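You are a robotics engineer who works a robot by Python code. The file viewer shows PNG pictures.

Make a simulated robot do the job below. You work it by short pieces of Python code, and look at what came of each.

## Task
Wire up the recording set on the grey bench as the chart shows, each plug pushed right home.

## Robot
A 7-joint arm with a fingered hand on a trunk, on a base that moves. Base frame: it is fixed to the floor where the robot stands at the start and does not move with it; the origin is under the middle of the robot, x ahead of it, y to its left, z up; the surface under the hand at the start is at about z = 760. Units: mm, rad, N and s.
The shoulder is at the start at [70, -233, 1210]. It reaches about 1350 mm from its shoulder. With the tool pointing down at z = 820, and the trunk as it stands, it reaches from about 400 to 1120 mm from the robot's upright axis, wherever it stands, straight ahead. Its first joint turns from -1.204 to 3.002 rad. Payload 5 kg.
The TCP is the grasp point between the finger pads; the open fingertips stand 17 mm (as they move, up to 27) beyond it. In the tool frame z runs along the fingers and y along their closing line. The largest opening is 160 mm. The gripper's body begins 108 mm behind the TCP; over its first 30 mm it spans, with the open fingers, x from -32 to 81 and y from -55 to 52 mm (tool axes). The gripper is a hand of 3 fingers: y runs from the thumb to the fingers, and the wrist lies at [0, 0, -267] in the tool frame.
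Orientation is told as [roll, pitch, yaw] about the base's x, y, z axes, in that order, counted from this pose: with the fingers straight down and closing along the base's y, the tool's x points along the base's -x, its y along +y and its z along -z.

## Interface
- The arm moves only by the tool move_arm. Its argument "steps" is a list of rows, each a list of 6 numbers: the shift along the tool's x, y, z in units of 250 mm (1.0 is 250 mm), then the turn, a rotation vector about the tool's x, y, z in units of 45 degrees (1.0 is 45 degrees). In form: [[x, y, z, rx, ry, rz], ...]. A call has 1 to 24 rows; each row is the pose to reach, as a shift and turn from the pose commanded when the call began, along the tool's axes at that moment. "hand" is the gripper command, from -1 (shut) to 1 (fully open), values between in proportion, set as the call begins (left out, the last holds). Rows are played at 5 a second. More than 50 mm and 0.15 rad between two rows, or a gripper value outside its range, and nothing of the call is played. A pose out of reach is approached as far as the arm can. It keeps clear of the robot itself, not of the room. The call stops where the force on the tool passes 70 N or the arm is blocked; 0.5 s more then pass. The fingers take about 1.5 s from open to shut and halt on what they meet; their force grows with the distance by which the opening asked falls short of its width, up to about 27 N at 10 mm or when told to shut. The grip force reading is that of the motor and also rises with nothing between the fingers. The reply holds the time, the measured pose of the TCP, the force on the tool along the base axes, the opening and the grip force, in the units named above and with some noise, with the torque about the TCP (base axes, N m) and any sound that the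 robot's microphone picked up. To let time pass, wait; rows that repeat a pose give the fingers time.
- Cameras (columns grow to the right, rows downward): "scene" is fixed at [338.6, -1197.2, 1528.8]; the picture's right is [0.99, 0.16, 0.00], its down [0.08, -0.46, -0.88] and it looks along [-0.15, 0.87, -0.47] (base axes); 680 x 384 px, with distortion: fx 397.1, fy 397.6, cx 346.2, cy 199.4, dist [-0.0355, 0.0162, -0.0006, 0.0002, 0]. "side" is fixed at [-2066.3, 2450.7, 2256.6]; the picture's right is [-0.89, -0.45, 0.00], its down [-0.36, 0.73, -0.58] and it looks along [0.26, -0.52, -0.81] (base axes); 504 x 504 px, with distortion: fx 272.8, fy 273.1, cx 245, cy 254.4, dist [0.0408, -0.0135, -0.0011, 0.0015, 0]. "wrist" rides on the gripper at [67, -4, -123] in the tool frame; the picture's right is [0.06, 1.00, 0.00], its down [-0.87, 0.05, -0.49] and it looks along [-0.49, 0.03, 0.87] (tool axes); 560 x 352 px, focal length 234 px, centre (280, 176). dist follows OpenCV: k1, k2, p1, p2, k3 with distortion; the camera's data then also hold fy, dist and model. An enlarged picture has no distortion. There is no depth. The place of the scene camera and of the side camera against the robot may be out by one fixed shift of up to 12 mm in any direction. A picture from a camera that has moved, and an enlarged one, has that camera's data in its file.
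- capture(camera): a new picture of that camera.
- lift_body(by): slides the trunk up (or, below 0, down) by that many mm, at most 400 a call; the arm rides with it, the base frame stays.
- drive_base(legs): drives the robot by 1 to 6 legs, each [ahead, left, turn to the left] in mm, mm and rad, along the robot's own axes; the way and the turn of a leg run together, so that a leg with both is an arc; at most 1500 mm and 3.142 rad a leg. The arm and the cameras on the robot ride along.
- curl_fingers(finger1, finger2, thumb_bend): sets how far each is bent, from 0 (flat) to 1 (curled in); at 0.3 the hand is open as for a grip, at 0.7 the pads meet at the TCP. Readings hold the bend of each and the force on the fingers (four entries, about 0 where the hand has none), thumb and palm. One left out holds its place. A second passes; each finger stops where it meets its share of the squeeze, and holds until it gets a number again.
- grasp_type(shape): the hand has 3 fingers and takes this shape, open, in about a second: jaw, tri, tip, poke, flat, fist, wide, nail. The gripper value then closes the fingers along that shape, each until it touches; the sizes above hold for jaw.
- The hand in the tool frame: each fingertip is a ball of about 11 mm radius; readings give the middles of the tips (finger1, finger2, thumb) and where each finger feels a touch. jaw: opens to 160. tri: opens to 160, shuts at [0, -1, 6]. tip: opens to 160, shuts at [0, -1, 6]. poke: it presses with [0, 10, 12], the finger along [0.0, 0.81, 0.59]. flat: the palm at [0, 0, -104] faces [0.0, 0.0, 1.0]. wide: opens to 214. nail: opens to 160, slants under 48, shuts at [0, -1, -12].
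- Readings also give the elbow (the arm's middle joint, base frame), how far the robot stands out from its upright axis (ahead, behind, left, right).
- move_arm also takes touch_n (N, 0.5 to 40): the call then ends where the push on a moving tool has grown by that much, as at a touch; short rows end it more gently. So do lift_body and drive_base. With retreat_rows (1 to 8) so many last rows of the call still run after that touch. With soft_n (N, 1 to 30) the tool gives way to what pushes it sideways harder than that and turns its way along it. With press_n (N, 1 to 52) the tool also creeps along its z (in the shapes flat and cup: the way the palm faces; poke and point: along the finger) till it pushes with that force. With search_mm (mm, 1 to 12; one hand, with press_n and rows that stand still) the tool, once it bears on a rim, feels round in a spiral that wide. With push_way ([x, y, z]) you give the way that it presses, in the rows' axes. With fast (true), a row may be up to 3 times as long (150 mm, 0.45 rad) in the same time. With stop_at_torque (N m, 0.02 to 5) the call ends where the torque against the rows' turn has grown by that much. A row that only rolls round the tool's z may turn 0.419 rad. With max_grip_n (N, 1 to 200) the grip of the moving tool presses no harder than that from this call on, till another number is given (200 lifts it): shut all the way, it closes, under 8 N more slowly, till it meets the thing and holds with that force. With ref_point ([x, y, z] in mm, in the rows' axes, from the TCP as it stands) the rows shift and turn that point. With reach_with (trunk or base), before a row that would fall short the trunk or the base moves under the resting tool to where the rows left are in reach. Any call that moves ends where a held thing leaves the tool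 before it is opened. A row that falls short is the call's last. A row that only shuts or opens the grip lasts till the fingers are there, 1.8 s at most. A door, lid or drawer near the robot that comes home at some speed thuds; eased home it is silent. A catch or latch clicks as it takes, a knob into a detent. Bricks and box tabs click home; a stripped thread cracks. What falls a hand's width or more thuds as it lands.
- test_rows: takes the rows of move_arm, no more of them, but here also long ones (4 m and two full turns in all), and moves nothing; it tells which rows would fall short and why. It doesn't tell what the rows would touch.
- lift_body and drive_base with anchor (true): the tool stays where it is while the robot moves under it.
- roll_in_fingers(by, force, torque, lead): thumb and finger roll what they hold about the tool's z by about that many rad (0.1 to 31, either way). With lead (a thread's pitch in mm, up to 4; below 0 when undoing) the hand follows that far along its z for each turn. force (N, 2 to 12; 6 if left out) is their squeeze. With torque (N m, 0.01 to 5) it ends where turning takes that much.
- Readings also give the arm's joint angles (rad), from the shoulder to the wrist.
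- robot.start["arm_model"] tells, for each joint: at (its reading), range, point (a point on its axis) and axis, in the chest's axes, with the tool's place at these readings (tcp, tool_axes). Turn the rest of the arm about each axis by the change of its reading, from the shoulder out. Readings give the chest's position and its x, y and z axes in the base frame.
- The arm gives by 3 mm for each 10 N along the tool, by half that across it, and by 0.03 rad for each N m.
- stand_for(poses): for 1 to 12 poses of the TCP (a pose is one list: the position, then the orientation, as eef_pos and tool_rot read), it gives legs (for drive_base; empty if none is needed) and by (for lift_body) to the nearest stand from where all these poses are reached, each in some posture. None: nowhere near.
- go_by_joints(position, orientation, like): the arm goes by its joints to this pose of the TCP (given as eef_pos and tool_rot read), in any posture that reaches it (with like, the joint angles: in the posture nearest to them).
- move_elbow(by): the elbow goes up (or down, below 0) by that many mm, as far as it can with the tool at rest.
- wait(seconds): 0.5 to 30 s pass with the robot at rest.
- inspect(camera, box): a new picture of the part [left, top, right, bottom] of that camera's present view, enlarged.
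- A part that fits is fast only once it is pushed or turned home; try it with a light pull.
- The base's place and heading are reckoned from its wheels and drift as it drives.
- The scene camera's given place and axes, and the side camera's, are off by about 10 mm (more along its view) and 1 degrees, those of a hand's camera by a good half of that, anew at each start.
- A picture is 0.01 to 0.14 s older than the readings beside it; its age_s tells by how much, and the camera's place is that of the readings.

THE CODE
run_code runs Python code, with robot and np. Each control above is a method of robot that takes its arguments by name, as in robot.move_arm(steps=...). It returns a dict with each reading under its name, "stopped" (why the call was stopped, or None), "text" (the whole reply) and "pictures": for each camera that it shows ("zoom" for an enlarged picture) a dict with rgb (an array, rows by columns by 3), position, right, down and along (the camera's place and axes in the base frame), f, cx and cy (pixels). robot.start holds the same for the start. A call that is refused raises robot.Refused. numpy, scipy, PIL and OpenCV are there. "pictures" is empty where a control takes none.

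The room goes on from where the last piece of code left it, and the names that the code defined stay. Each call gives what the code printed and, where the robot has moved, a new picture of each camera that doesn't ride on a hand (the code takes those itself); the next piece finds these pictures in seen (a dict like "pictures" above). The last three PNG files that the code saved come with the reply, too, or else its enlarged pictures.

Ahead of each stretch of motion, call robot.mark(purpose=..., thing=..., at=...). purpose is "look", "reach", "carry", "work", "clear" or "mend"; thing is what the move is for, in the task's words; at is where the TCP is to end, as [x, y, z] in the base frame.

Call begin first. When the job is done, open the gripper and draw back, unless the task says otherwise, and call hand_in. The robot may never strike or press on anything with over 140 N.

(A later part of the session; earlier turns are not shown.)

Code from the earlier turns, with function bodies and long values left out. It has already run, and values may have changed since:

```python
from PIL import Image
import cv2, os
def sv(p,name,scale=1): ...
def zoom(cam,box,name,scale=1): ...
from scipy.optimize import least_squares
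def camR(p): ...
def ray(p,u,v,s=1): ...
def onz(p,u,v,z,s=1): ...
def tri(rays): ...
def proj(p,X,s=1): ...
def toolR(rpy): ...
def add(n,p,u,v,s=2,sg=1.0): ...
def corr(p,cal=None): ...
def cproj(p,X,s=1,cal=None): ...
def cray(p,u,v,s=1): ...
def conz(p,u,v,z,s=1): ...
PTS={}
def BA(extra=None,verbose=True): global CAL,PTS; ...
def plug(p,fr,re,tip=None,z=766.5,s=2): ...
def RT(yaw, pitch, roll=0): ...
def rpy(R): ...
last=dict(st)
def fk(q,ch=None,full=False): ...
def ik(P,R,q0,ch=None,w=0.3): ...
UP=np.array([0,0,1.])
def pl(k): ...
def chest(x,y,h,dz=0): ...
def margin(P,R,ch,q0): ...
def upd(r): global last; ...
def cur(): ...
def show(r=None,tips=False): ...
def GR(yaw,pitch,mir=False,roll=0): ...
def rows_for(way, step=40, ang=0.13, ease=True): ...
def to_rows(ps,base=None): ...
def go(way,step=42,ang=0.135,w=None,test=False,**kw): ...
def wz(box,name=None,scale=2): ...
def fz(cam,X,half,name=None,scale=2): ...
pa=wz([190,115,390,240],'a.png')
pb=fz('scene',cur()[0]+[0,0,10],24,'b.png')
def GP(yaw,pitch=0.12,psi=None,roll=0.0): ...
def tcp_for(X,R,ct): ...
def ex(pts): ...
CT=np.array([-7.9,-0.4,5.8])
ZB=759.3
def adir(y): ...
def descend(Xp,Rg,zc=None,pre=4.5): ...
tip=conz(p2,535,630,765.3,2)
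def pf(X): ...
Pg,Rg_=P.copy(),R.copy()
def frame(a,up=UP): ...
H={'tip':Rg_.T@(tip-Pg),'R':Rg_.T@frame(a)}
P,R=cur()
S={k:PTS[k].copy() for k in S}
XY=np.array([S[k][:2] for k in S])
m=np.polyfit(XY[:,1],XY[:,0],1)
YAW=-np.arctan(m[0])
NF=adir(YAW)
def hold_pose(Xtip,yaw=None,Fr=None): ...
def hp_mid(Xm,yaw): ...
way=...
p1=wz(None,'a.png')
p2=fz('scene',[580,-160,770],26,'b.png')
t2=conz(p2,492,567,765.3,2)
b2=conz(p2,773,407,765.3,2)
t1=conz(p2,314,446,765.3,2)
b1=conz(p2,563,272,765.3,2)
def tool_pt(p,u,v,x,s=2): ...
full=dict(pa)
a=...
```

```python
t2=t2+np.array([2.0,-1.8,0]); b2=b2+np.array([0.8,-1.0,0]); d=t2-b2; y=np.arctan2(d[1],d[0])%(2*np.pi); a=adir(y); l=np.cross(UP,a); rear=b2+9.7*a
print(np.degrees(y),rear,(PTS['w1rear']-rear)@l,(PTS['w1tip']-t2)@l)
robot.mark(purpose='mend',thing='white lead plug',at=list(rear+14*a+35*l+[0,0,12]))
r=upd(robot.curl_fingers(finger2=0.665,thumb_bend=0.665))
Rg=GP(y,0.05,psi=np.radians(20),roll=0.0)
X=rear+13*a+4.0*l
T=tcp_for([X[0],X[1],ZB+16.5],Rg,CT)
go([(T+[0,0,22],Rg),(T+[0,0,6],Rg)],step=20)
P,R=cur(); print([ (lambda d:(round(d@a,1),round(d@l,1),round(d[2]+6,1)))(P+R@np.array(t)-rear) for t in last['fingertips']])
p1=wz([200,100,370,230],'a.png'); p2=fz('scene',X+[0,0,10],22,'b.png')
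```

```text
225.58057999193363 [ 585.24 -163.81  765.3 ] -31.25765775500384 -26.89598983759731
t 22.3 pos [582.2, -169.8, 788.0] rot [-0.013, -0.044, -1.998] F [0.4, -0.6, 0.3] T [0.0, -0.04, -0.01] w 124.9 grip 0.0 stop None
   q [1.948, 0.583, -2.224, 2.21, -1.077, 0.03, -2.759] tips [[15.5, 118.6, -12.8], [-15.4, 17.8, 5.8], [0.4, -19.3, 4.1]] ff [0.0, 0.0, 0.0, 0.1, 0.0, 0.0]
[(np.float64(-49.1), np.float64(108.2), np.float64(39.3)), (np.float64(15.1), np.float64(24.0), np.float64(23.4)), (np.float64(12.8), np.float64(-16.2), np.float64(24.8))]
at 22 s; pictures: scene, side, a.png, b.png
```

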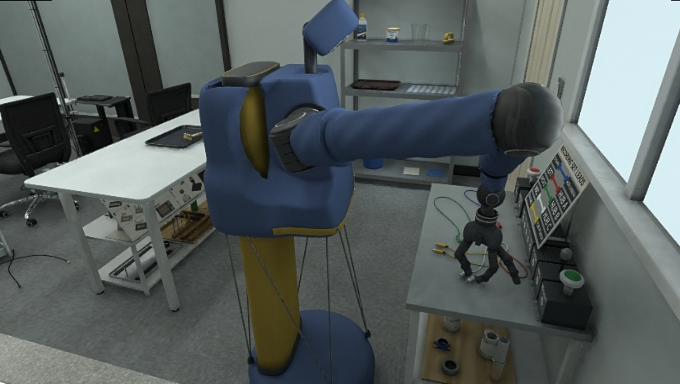

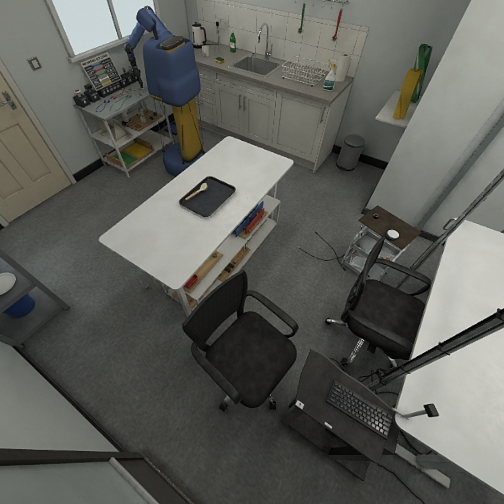

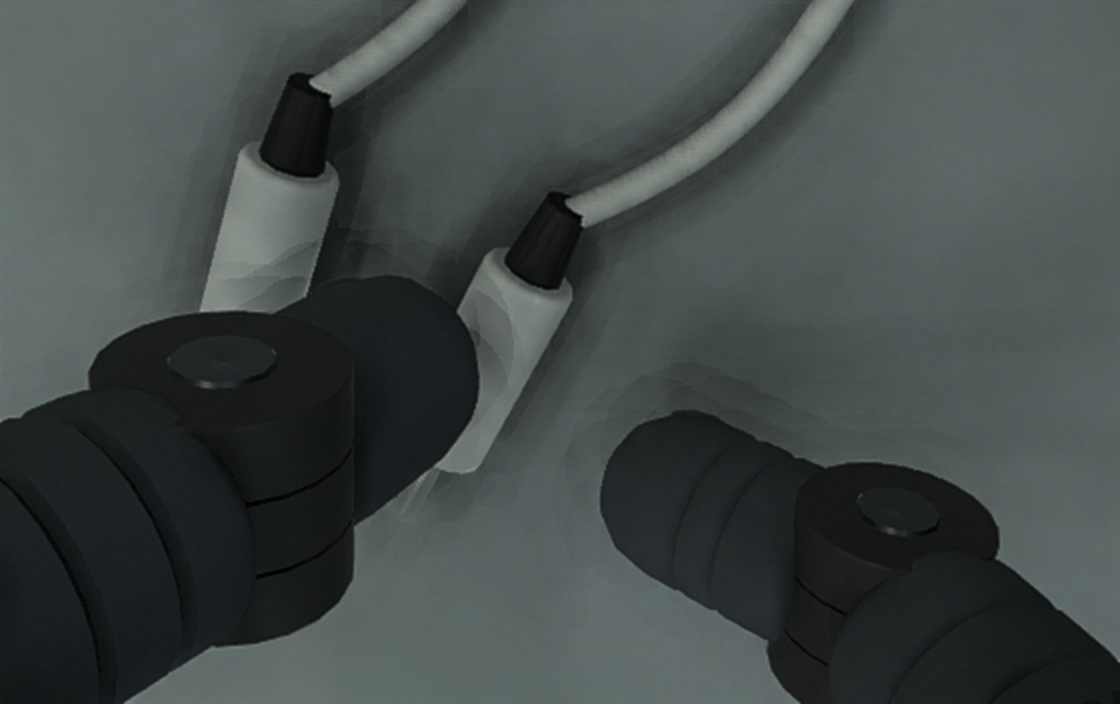

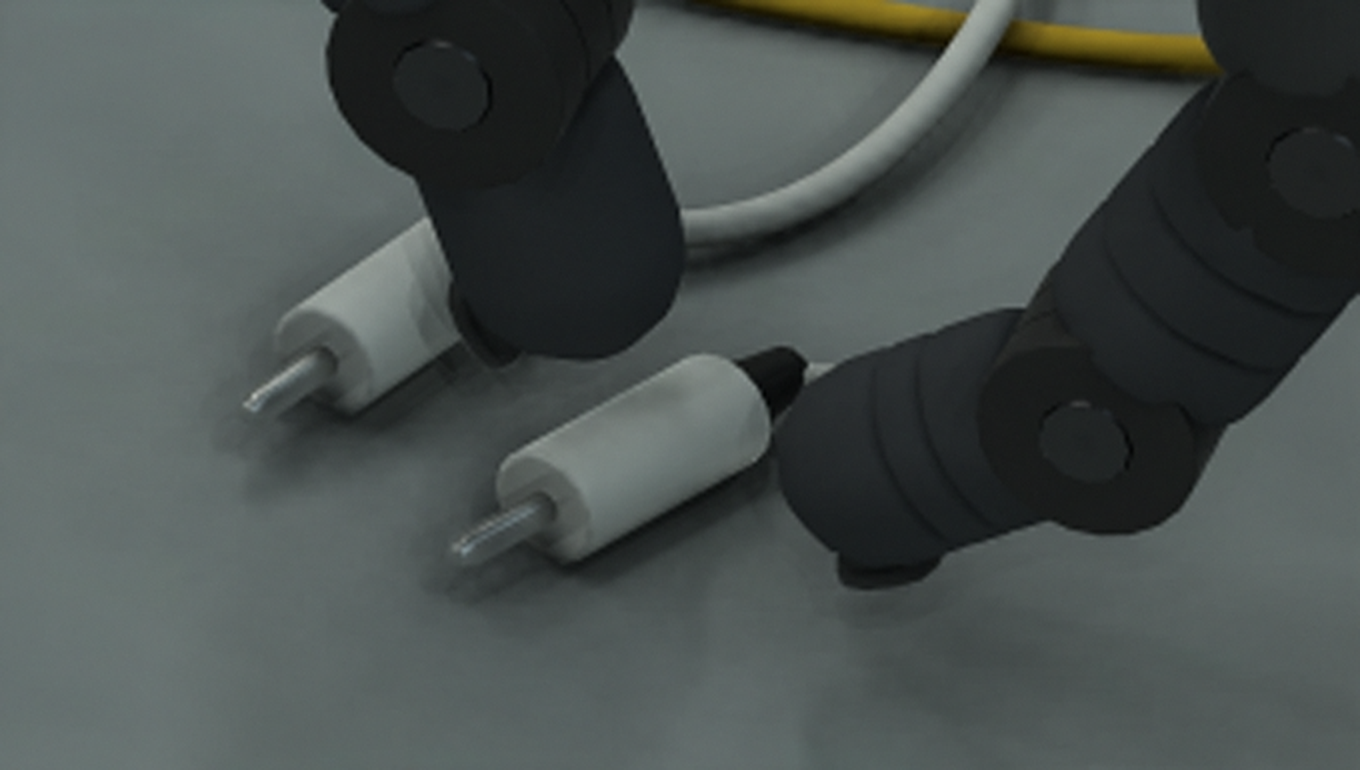

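```python
P,R=cur()
ps=[(P+1.5*l*min(1,i/2)-[0,0,2.0*i],R) for i in range(1,6)]
r=upd(robot.move_arm(steps=to_rows(ps),touch_n=4)); show()
r=upd(robot.curl_fingers(finger2=0.75,thumb_bend=0.75)); show(); print(last.get('touch'))
P,R=cur()
go([(P+36*l,R)],step=12); print(last.get('touch'))
r=upd(robot.curl_fingers(finger2=0.65,thumb_bend=0.65))
P,R=cur()
go([(P+[0,0,12],R),(P+[0,0,48],GP(y,0,psi=np.radians(5)))],step=20)
p1=wz([170,80,390,220],'a.png'); p2=fz('scene',X+30*l,26,'b.png')
```

```text
t 24.1 pos [583.1, -170.9, 778.5] rot [-0.015, -0.044, -1.999] F [-1.0, 0.5, 1.5] T [0.03, 0.05, 0.0] w 125.3 grip 1.3 stop stopped in row 5: the force on the tool changed by as much as was asked; the commanded pose now lies on the row's line, as far along as the tool got
   q [1.932, 0.581, -2.225, 2.203, -1.073, 0.019, -2.765] tips [[15.5, 118.6, -12.8], [-15.4, 17.8, 5.8], [0.1, -19.8, 5.3]] ff [0.0, 0.0, 0.0, 0.0, 2.1, 0.1]
t 25.5 pos [583.7, -170.8, 779.2] rot [-0.013, -0.044, -1.998] F [0.3, -1.0, -0.2] T [0.03, 0.02, -0.02] w 107.2 grip 19.9 stop None
   q [1.932, 0.583, -2.227, 2.203, -1.073, 0.017, -2.766] tips [[15.5, 118.6, -12.8], [-15.0, 13.0, 4.1], [0.2, -2.4, -0.1]] ff [0.0, 19.9, 0.0, 0.0, 19.0, 0.0]
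[None, [-11.0, 7.6, 9.6], [-6.1, -0.9, 13.0]]
t 26.5 pos [609.4, -197.0, 779.7] rot [-0.015, -0.04, -2.001] F [-0.6, 0.3, 0.3] T [0.0, 0.0, -0.03] w 107.2 grip 19.0 stop None
   q [1.939, 0.621, -2.241, 2.152, -1.077, 0.04, -2.852] tips [[15.5, 118.6, -12.8], [-15.0, 13.0, 4.1], [0.2, -2.4, -0.1]] ff [0.1, 19.5, 0.0, 0.1, 18.9, 0.0]
[None, [-11.1, 7.9, 10.0], [-6.7, -1.0, 12.7]]
t 29.7 pos [608.2, -195.8, 828.0] rot [-0.003, -0.004, -2.259] F [0.2, 0.2, 0.8] T [0.04, -0.04, -0.02] w 127.5 grip 0.1 stop None
   q [2.002, 0.668, -2.197, 2.196, -1.105, 0.079, -2.585] tips [[15.5, 118.6, -12.8], [-15.0, 20.9, 6.5], [-0.1, -22.1, 5.0]] ff [0.1, 0.0, 0.0, 0.0, 0.0, 0.0]
at 30 s; pictures: scene, side, a.png, b.png
```

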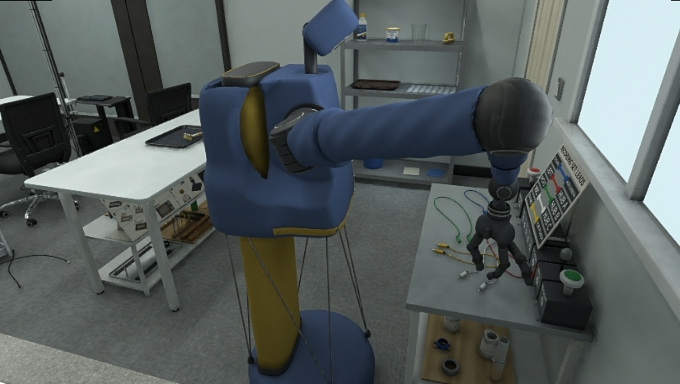

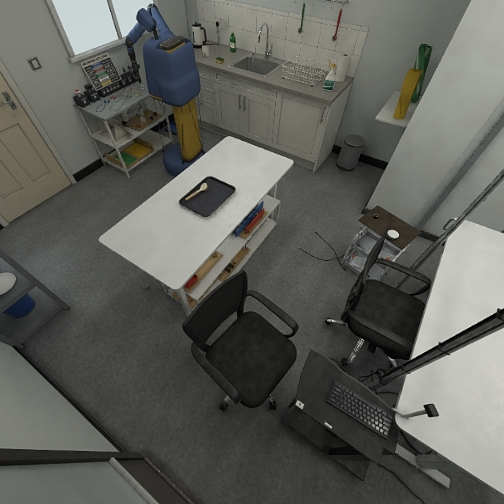

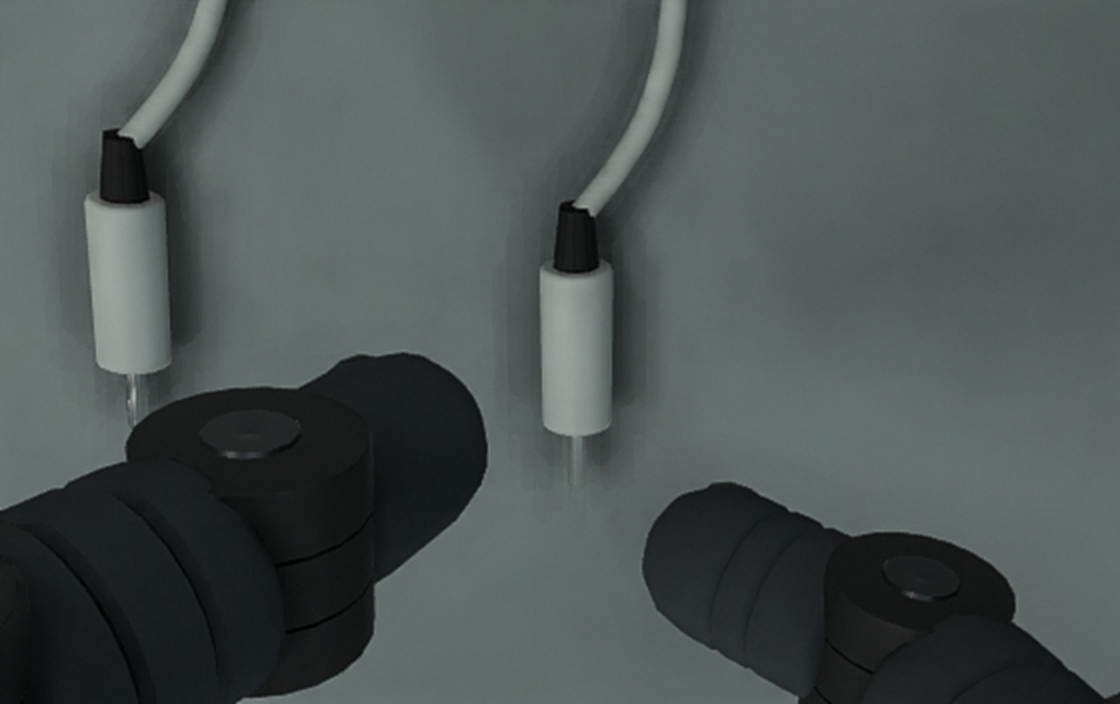

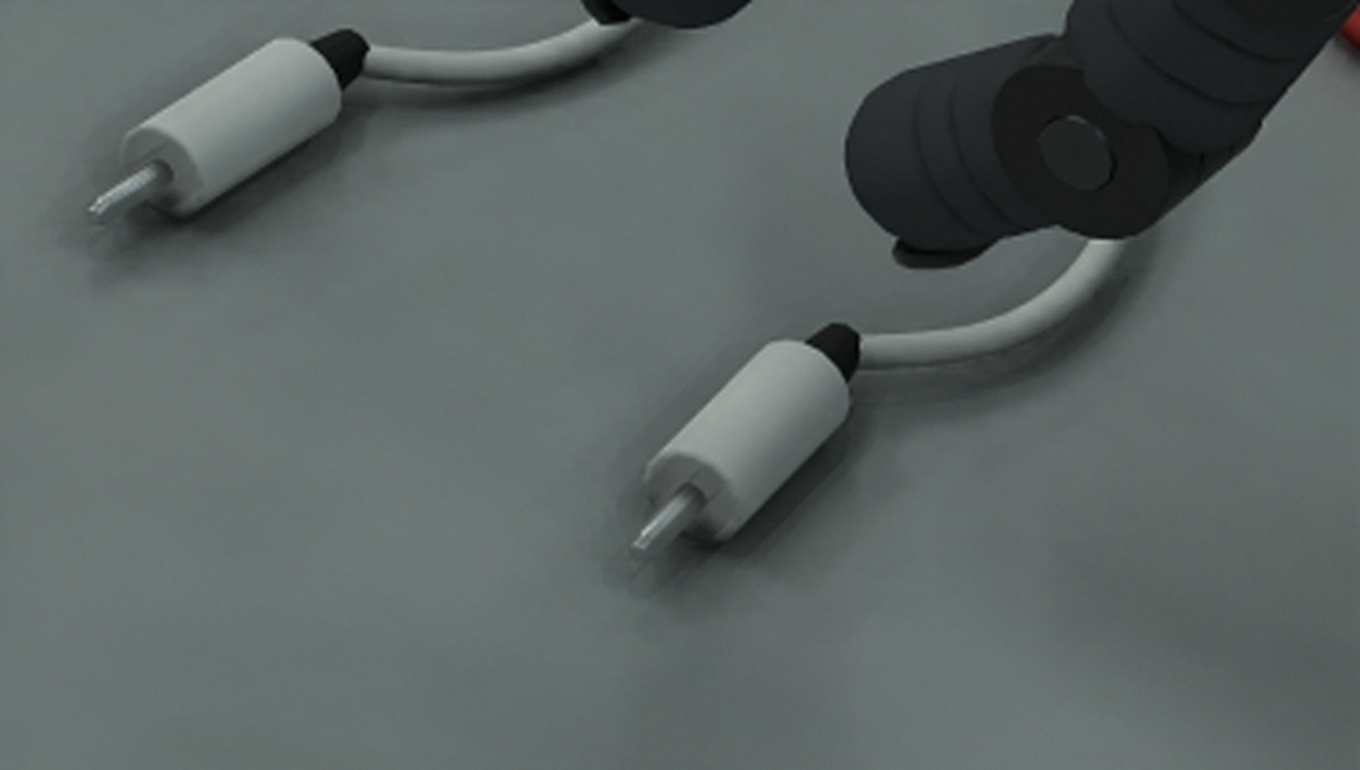

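```python
ZP=765.3
def plugpose(p,boot,rear,front,z=None,L=28.3,Lb=9.7):
    z=z or ZP
    b,r_,f=[conz(p,*uv,z,2) for uv in (boot,rear,front)]
    d=f-b; y=np.arctan2(d[1],d[0]); a=adir(y); rr=(b+Lb*a+r_+f-L*a)/3
    print('rear',rr,'yaw %.1f'%np.degrees(y),'boot %.1f body %.1f'%(np.linalg.norm(b-r_),np.linalg.norm(f-r_))); return rr,y
rear,y=plugpose(p1,(575,210),(576,269),(576,423)); y%=2*np.pi
w1r,w1y=plugpose(p1,(120,139),(125,203),(133,362))
print(conz(p2,640,548,ZP,2),rear+41.6*adir(y))
PSI=np.radians(5); CT=np.array([-7.5,-0.5,0.0])
Rg=GP(y,0,roll=-0.035); a=adir(y); Xp=rear+11.3*a
T=tcp_for([Xp[0],Xp[1],ZB+1.0],Rg,CT)
robot.mark(purpose='reach',thing='white lead plug',at=list(T))
r=upd(robot.grasp_type(shape='nail'))
go([(T+[0,0,34],Rg)],step=6,w=22)
p1=wz([200,100,370,230],'a.png'); p2=fz('scene',Xp+[0,0,15],24,'b.png')
```

```text
rear [ 611.51 -194.41  765.3 ] yaw -125.1 boot 9.8 body 28.2
rear [ 559.61 -143.33  765.3 ] yaw -132.9 boot 10.1 body 27.8
[ 590.16 -225.6   765.3 ] [ 587.61 -228.46  765.3 ]
t 32.3 pos [610.1, -197.2, 793.8] rot [-0.037, 0.005, -2.095] F [0.4, 0.1, -0.2] T [0.01, -0.07, -0.03] w 63.9 grip 0.2 stop None
   q [1.951, 0.674, -2.217, 2.164, -1.065, 0.058, -2.787] tips [[15.1, 33.1, -10.4], [-15.5, 33.2, -10.3], [0.3, -51.3, 5.4]] ff [0.0, 0.0, 0.0, 0.0, 0.0, 0.0]
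at 33 s; pictures: scene, side, a.png, b.png
```

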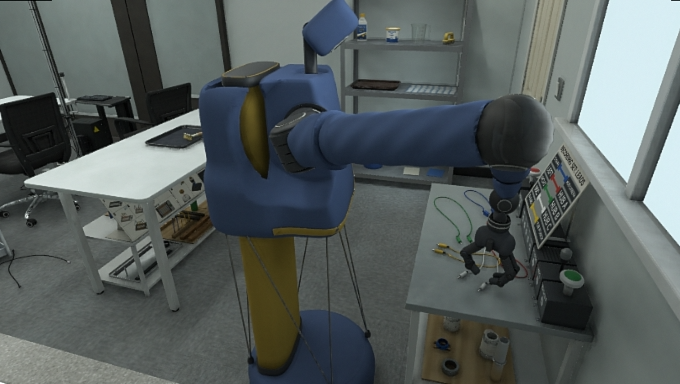

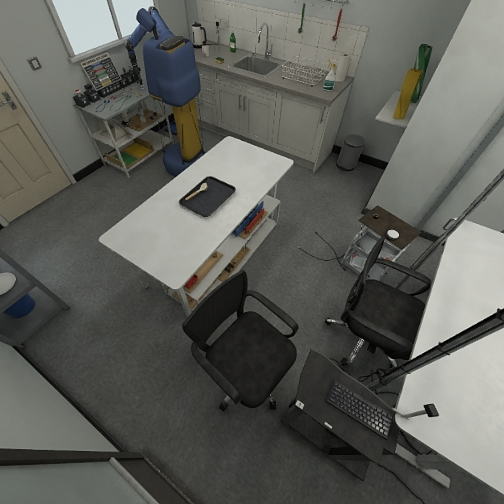

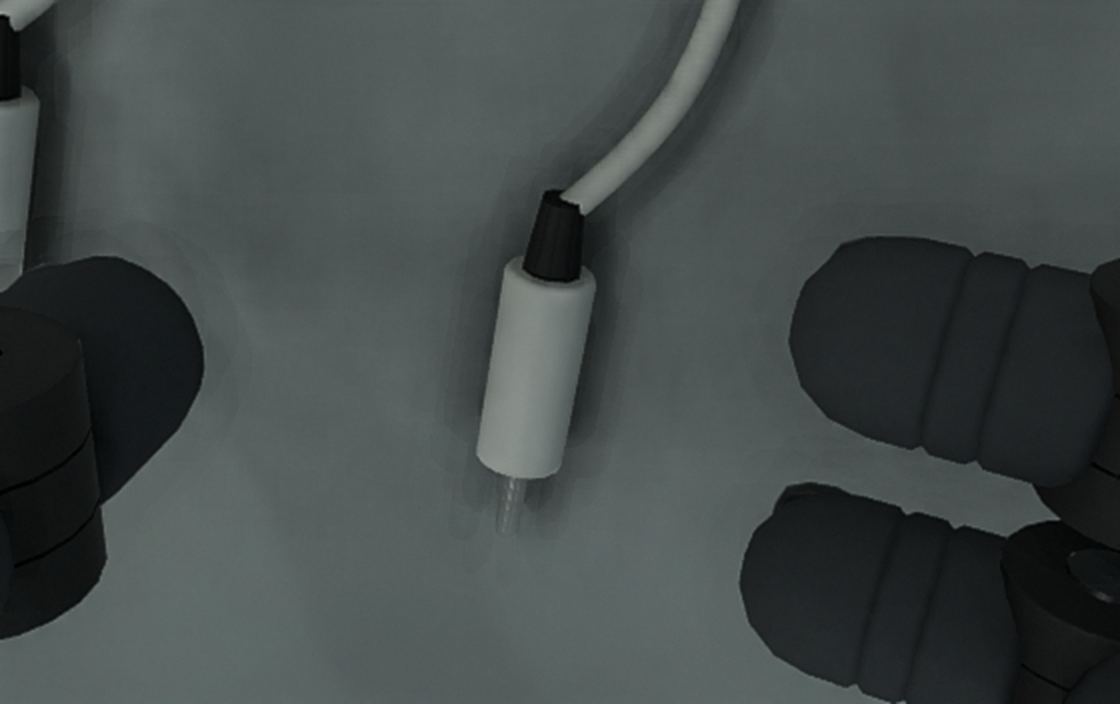

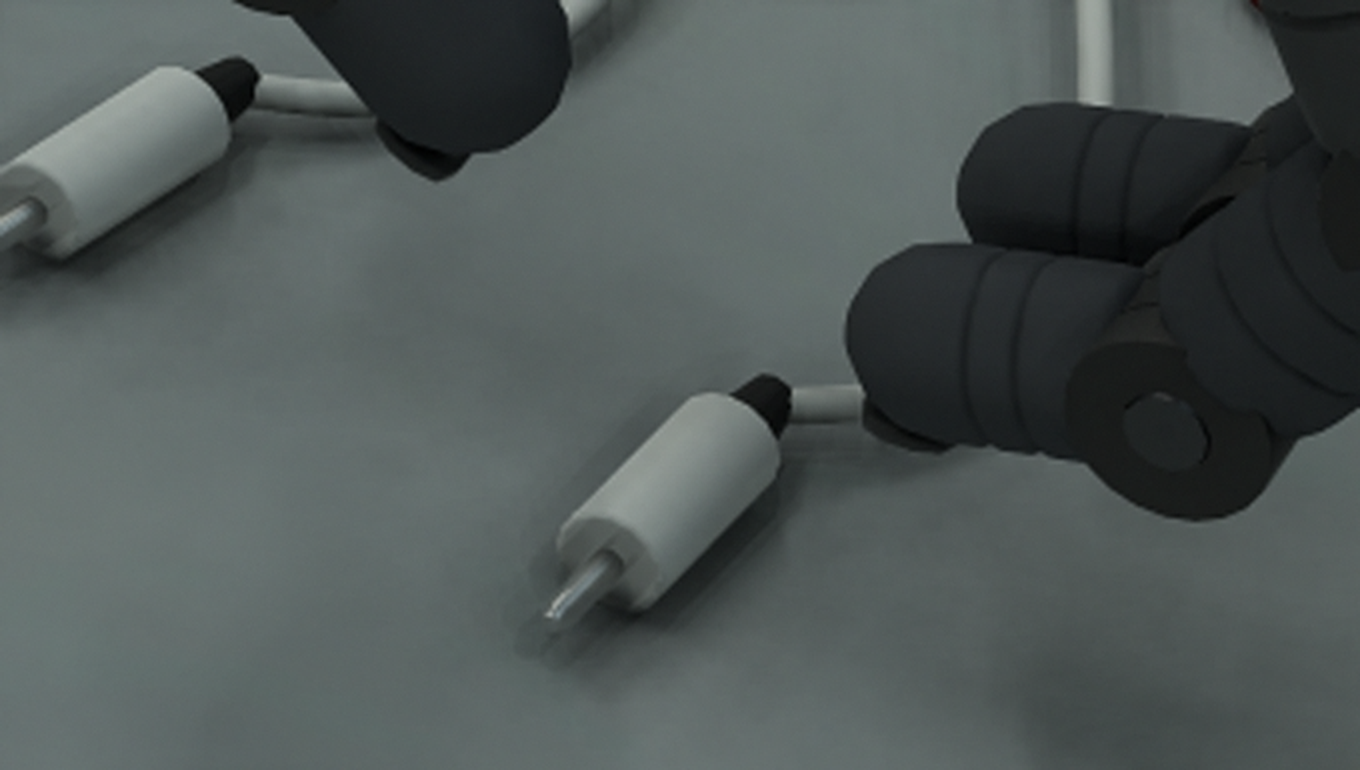

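```python
rear,y=plugpose(p1,(561,202),(549,278),(519,461)); y%=2*np.pi
Rg=GP(y,0,roll=-0.035); a=adir(y); l=np.cross(UP,a); Xp=rear+11.3*a
T=tcp_for([Xp[0],Xp[1],ZB+1.0],Rg,CT)
go([(T+[0,0,4],Rg)],step=6)
def still(n): return [[0.]*6]*n
def tipsin(rear,y):
    P,R=cur(); a=adir(y); l=np.cross(UP,a)
    f=lambda t:(lambda d:np.array([d@a,d@l,d[2]]))(P+R@np.array(t)-[rear[0],rear[1],ZB])
    print('tips (along,left,height)',[f(t) for t in last['fingertips']],'touch',[None if t is None else f(t) for t in last.get('touch',[])])
tipsin(rear,y)
P,R=cur(); r=upd(robot.move_arm(steps=to_rows([(np.array([T[0],T[1],P[2]]),Rg)]*5),press_n=3)); show(); tipsin(rear,y)
p1=wz([200,100,370,230],'a.png'); p2=fz('scene',Xp+[0,0,8],24,'b.png')
```

```text
rear [ 610.28 -194.43  765.3 ] yaw -124.6 boot 10.4 body 28.1
t 34.4 pos [607.2, -196.8, 764.5] rot [-0.034, -0.005, -2.086] F [-0.2, 0.9, 0.0] T [-0.01, -0.01, 0.0] w 21.4 grip 0.0 stop None
   q [1.909, 0.658, -2.241, 2.149, -1.04, 0.012, -2.801] tips [[14.5, 21.2, -12.0], [-15.9, 20.8, -12.3], [0.1, -22.8, -13.2]] ff [0.1, 0.0, 0.0, 0.0, 0.1, 0.1]
tips (along,left,height) [array([-12.69,  19.04,  16.4 ]), array([17.62, 21.32, 16.87]), array([  5.49, -23.46,  19.17])] touch []
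t 35.7 pos [608.0, -198.8, 759.6] rot [-0.032, 0.01, -2.086] F [0.0, 0.1, -0.3] T [-0.04, 0.0, 0.01] w 21.4 grip 0.1 stop None
   q [1.901, 0.667, -2.243, 2.147, -1.03, 0.0, -2.812] tips [[14.5, 21.2, -12.0], [-15.9, 20.8, -12.3], [0.1, -22.8, -13.2]] ff [0.1, 0.0, 0.0, 0.0, 0.0, 0.1]
tips (along,left,height) [array([-11.33,  20.83,  11.76]), array([18.99, 23.11, 11.77]), array([  6.9 , -21.67,  14.22])] touch []
at 36 s; pictures: scene, side, a.png, b.png
```

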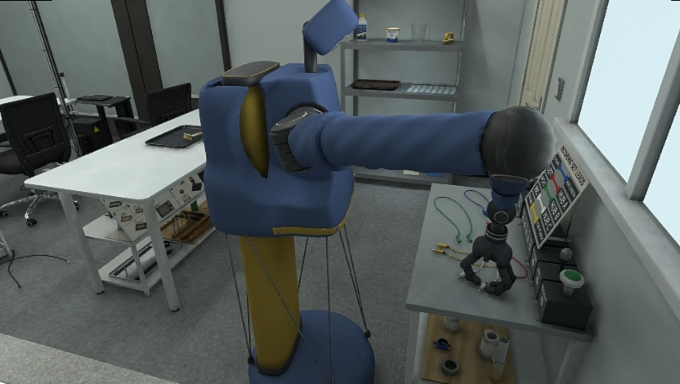

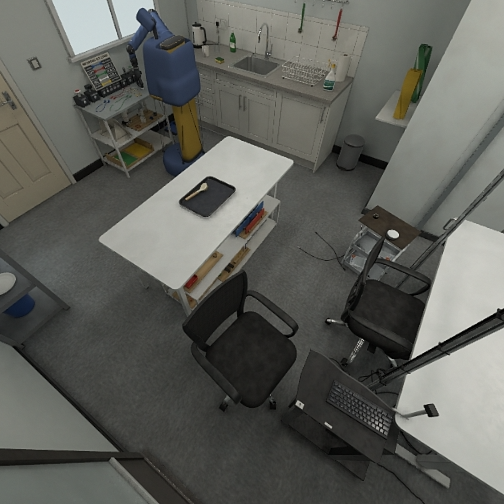

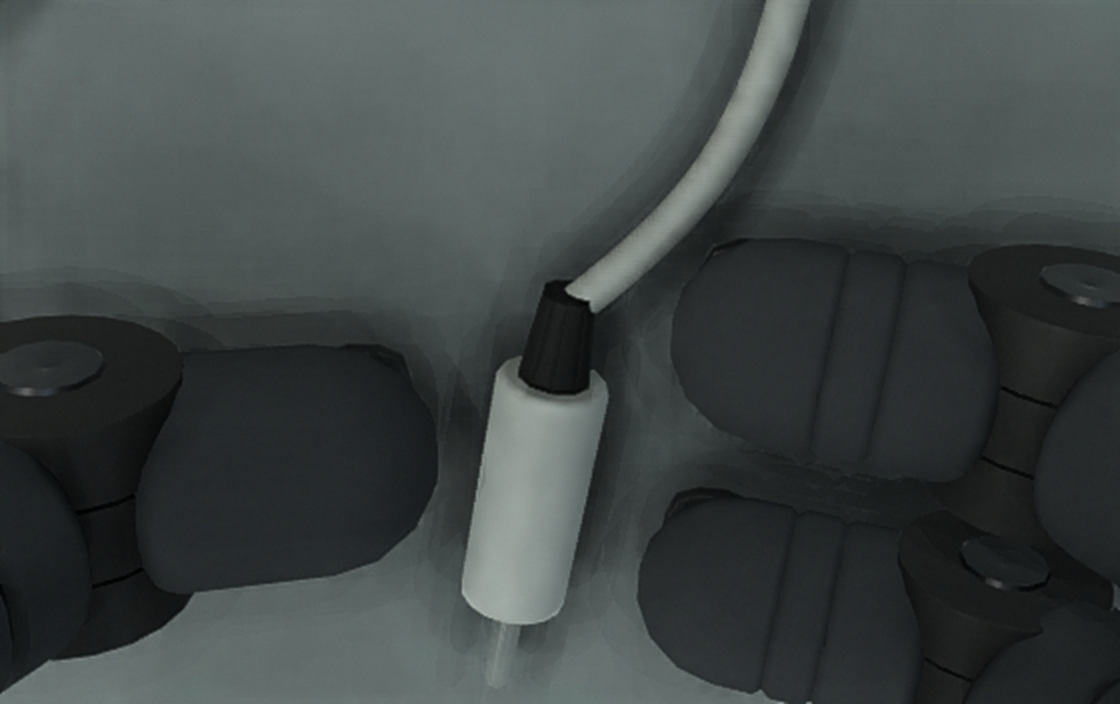

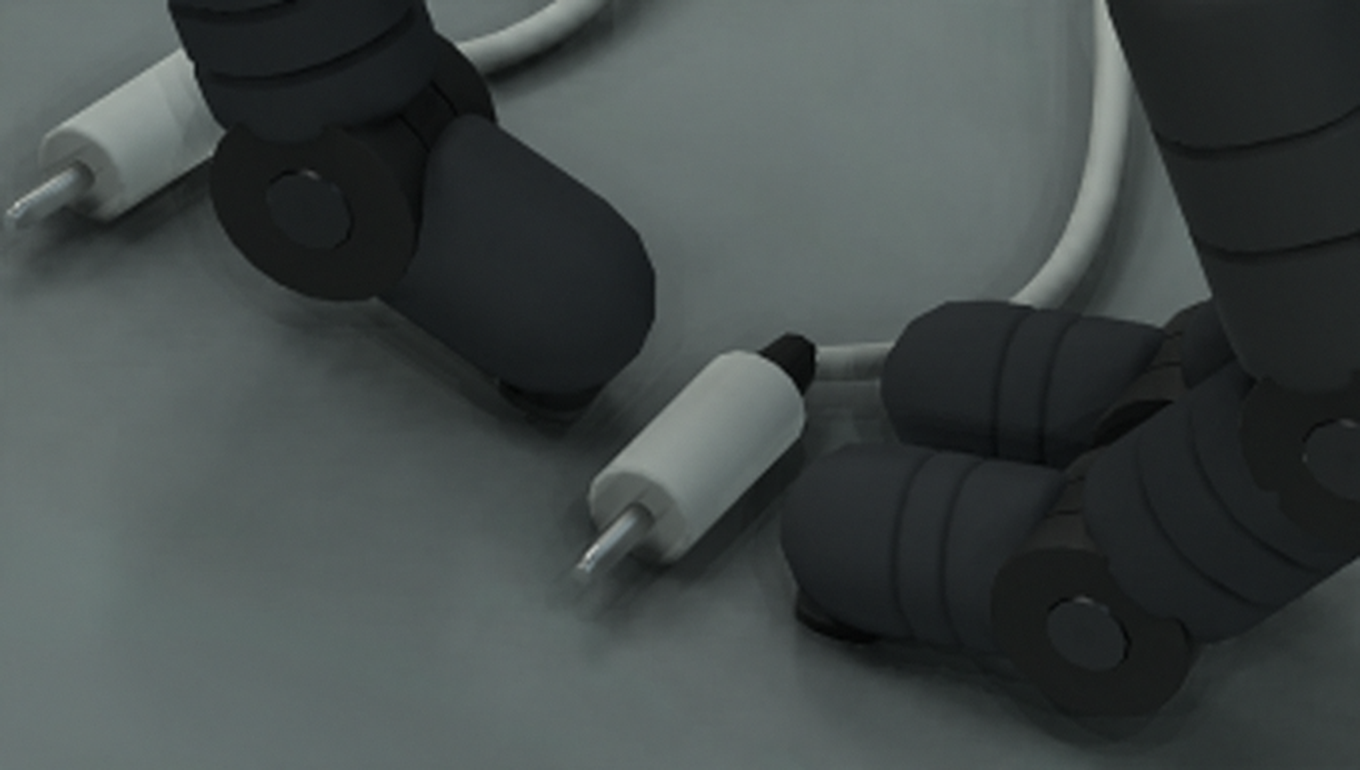

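```python
rear,y2=plugpose(p1,(568,293),(553,385),(512,602)); tipsin(rear,y)
P,R=cur(); r=upd(robot.move_arm(steps=to_rows([(P-1.3*a,R)]*5),press_n=3)); show(); tipsin(rear,y)
r=upd(robot.move_arm(steps=still(5),hand=-1,max_grip_n=5,press_n=3)); show(); tipsin(rear,y)
p1=wz([200,110,370,240],'a.png'); p2=fz('scene',Xp+[0,0,8],24,'b.png')
```

```text
rear [ 610.67 -194.25  765.3 ] yaw -124.6 boot 10.6 body 28.9
tips (along,left,height) [array([-10.96,  20.61,  11.76]), array([19.36, 22.89, 11.77]), array([  7.27, -21.89,  14.22])] touch []
t 37.2 pos [610.3, -197.5, 759.3] rot [-0.03, 0.011, -2.087] F [-0.8, -0.8, 3.2] T [-0.05, -0.01, 0.02] w 22.2 grip 0.1 stop None
   q [1.899, 0.665, -2.241, 2.147, -1.03, -0.003, -2.81] tips [[15.1, 22.4, -12.1], [-15.9, 20.8, -12.3], [0.1, -22.8, -13.2]] ff [0.5, 2.5, 0.1, 0.0, 0.0, 0.1]
tips (along,left,height) [array([-14.  ,  22.91,  11.59]), array([17.02, 24.01, 11.49]), array([  4.89, -20.76,  13.88])] touch [array([-14.  ,  21.71,   1.92]), array([15.42, 23.64,  0.31]), None]
t 39.0 pos [609.8, -197.4, 759.4] rot [-0.031, 0.01, -2.087] F [0.2, 0.0, 3.0] T [-0.02, -0.03, 0.04] w 4.3 grip 4.9 stop None
   q [1.897, 0.665, -2.241, 2.147, -1.03, -0.002, -2.81] tips [[15.1, 7.0, -11.6], [-14.6, 14.3, -12.1], [-0.2, -17.3, -13.2]] ff [1.1, 3.4, 0.0, 0.0, 5.2, 0.0]
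tips (along,left,height) [array([-12.48,   7.1 ,  11.63]), array([16.48, 16.96, 11.6 ]), array([  4.89, -15.72,  13.83])] touch [array([-11.9 ,   2.98,   3.55]), array([18.13, 11.21,  6.07]), array([ 2.76, -6.81,  9.16])]
at 39 s; pictures: scene, side, a.png, b.png
```

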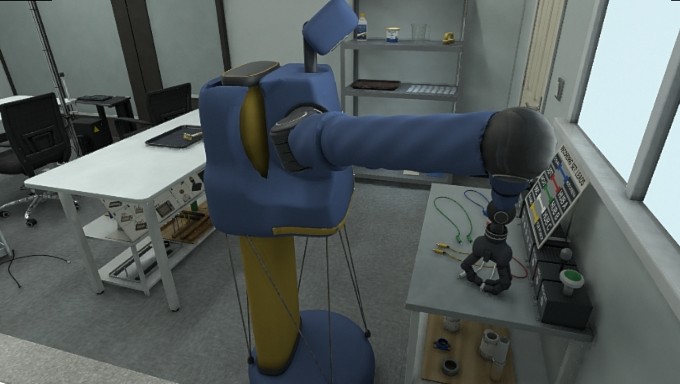

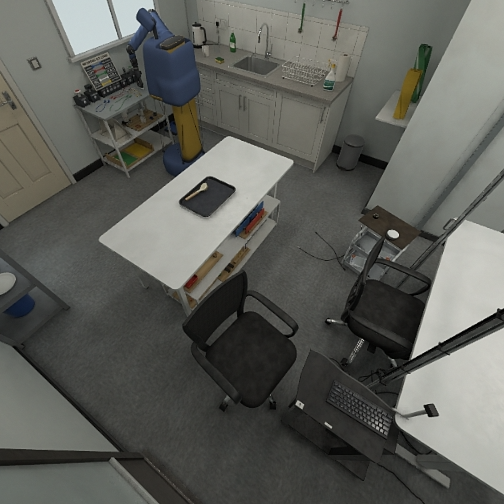

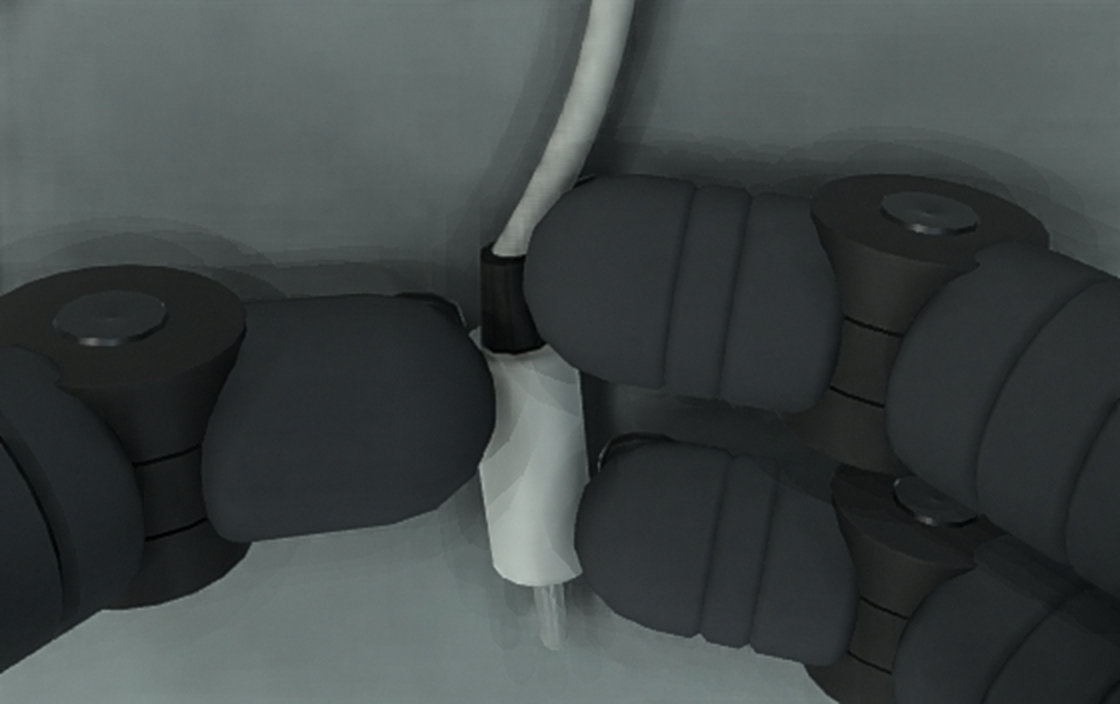

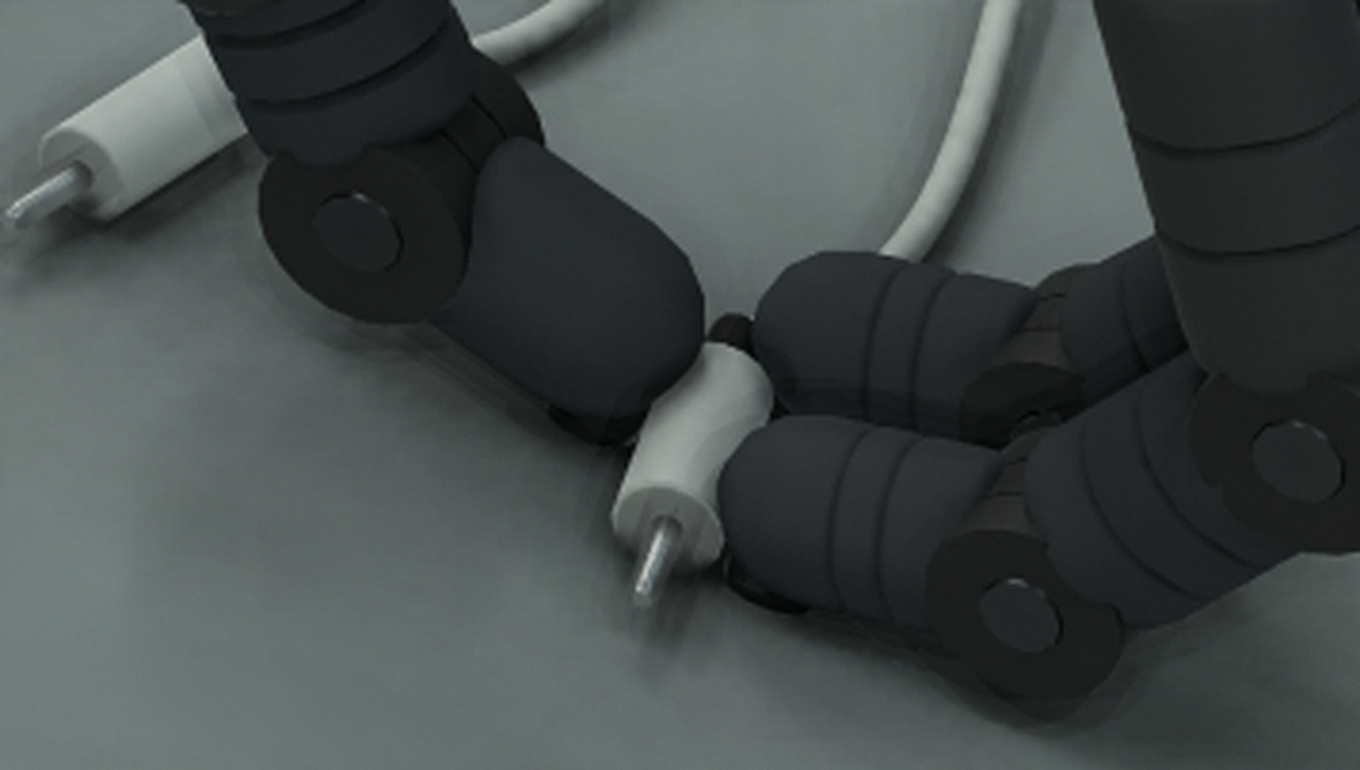

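```python
robot.mark(purpose='carry',thing='white lead plug to MIC',at=[735,-200,800])
P,R=cur()
go([(P+[0,0,16],R)],step=8); print(last.get('touch'))
go([(P+[0,0,48],R)],step=8,hand=-1,max_grip_n=20); print(last.get('touch'))
p1=wz([200,110,370,240],'a.png'); p2=fz('scene',Xp+[0,0,52],24,'b.png')
```

```text
t 40.1 pos [608.3, -197.1, 776.5] rot [-0.031, 0.01, -2.087] F [0.0, -0.1, -0.4] T [0.02, 0.02, 0.02] w 4.1 grip 4.7 stop None
   q [1.92, 0.672, -2.231, 2.157, -1.044, 0.019, -2.803] tips [[15.1, 7.0, -11.6], [-14.6, 14.3, -12.1], [-0.2, -17.3, -13.2]] ff [0.2, 1.6, 0.0, 0.0, 4.6, 0.1]
[None, [-21.0, 7.1, -1.6], [2.9, -7.9, -4.8]]
t 41.4 pos [610.4, -198.2, 805.9] rot [-0.031, 0.01, -2.087] F [0.9, 0.1, 0.0] T [-0.01, 0.01, -0.03] w 0.0 grip 19.0 stop None
   q [1.962, 0.684, -2.206, 2.171, -1.075, 0.065, -2.794] tips [[15.1, 7.0, -11.6], [-15.4, 11.0, -11.8], [-0.3, -15.9, -11.0]] ff [3.3, 6.1, 0.0, 0.0, 15.6, 0.1]
[[13.3, -1.3, -5.5], [-20.9, 4.9, -2.8], [2.3, -7.8, -3.2]]
at 41 s; pictures: scene, side, a.png, b.png
```

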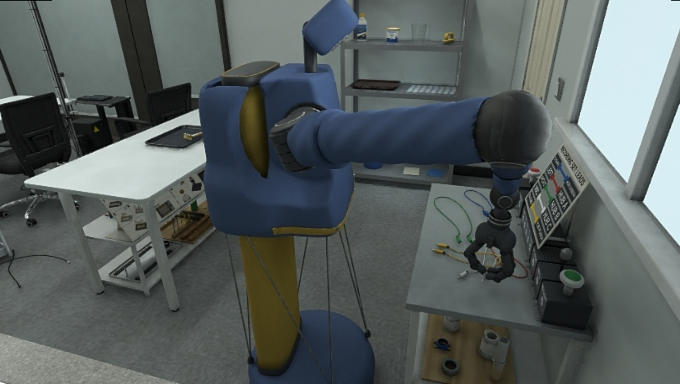

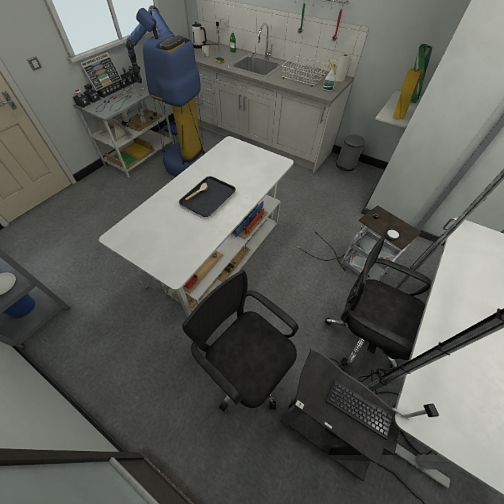

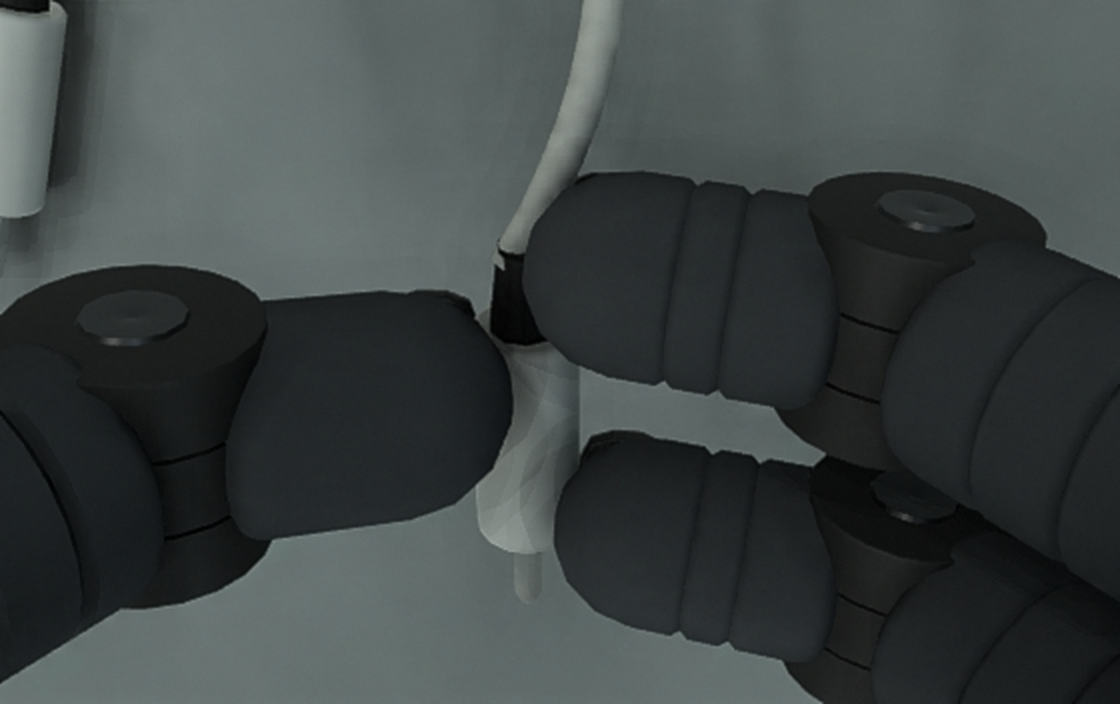

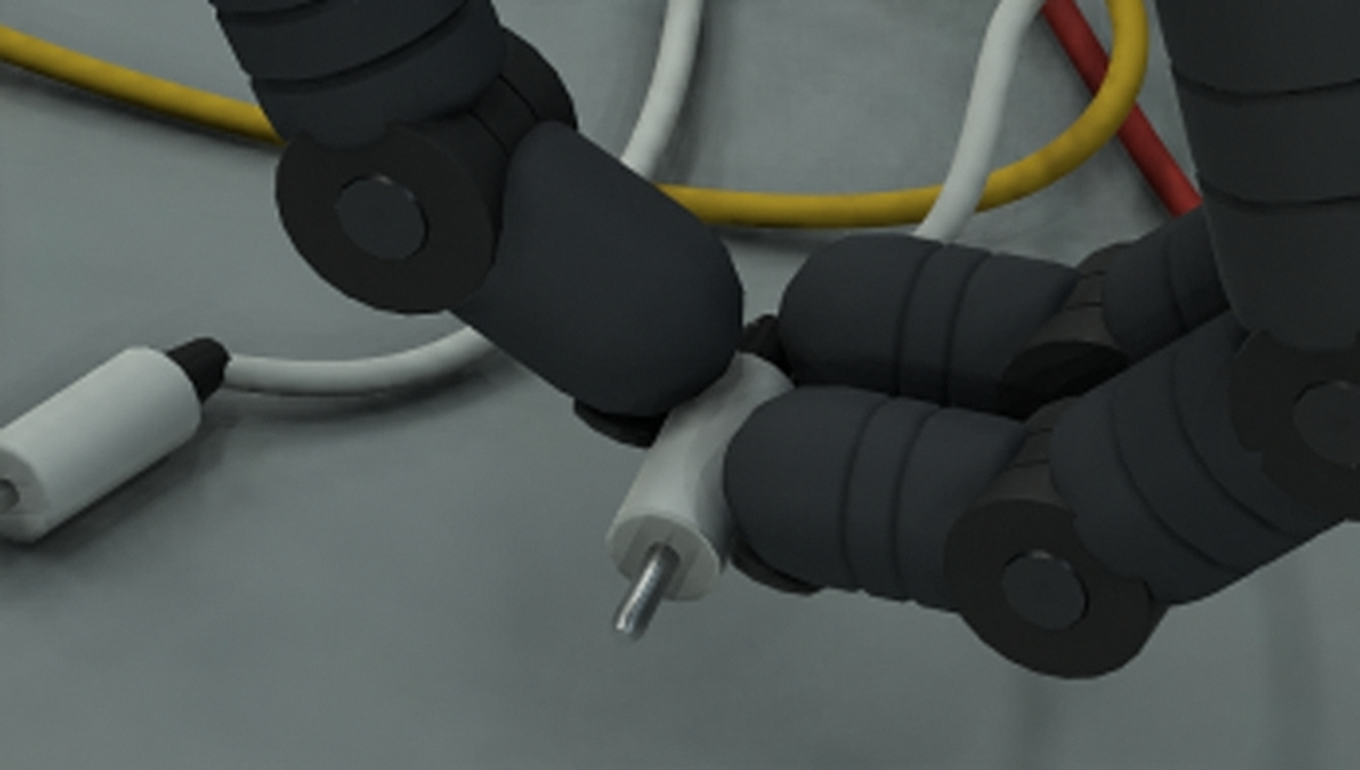

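```python
def fit_hold(obs,x0=None,verbose=True,zprior=None,sshift=2.0):
    # obs: (pic,u,v,s) with s the distance behind the pin tip; pose in the tool frame
    P,R=cur()
    def axis(x): return np.array([-np.cos(x[3])*np.cos(x[4]),np.sin(x[3])*np.cos(x[4]),np.sin(x[4])])
    def f(x):
        r=[]
        for p,u,v,s in obs:
            X=P+R@(x[:3]-s*axis(x))
            if p['cam']=='scene': X=X+camR(p)@np.array([x[5],x[6],0])
            sg=0.3*p['f']/np.linalg.norm(X-p['position'])*2
            r+=list((cproj(p,X,2)-[u,v])/sg)
        r+=[x[5]/sshift,x[6]/sshift]
        if zprior is not None: r.append(((x[:3]-zprior[0]*axis(x))[2]-zprior[1])/zprior[2])
        return np.array(r)
    s=least_squares(f,np.array([-38,0,0,0,0,0,0.]) if x0 is None else x0); x=s.x
    if verbose: print('tip',x[:3],'yaw(left) %.1f  nose-down %.1f'%(np.degrees(x[3]),np.degrees(x[4])),'scene shift',x[5:],'res',s.fun)
    return x[:3],axis(x)
tp,ax=fit_hold([(p1,527,591,1.5),(p1,528,524,13.3),(p1,521,340,41.6),(p1,513,260,51.3),(p2,628,626,1.5),(p2,664,555,13.3)],zprior=(38,-3,1.5))
def overlay(p,tip,a,name,Lp=13.3,L=28.3,rb=6.0,rp=1.6,extra=()):
    im=np.array(Image.fromarray(p['rgb']).resize((p['rgb'].shape[1]*2,p['rgb'].shape[0]*2),Image.LANCZOS)).copy(); F=frame(a)
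    for s,r_ in [(1.5,rp),(Lp,rb),(Lp+L,rb),(Lp+L+9.7,2.7)]:
        pts=np.array([cproj(p,tip-s*a+r_*(np.cos(t)*F[:,1]+np.sin(t)*F[:,2]),2) for t in np.linspace(0,6.283,40)])
        cv2.polylines(im,[pts.round().astype(np.int32)],True,(255,0,255),1)
    for X in extra: cv2.drawMarker(im,tuple(int(round(v)) for v in cproj(p,X,2)),(0,255,255),cv2.MARKER_CROSS,16,1)
    Image.fromarray(im).save(name)
P,R=cur(); overlay(p1,P+R@tp,R@ax,'a.png'); overlay(p2,P+R@tp,R@ax,'b.png')
```

```text
tip [-38.73  -0.94   1.8 ] yaw(left) 5.2  nose-down 8.6 scene shift [ 3.33 -0.76] res [ 0.78  0.04 -0.71  0.38 -0.78 -0.97  0.93  0.43  0.11  0.61 -0.34 -0.56  1.67 -0.38 -0.6 ]
at 41 s; pictures: a.png, b.png
```

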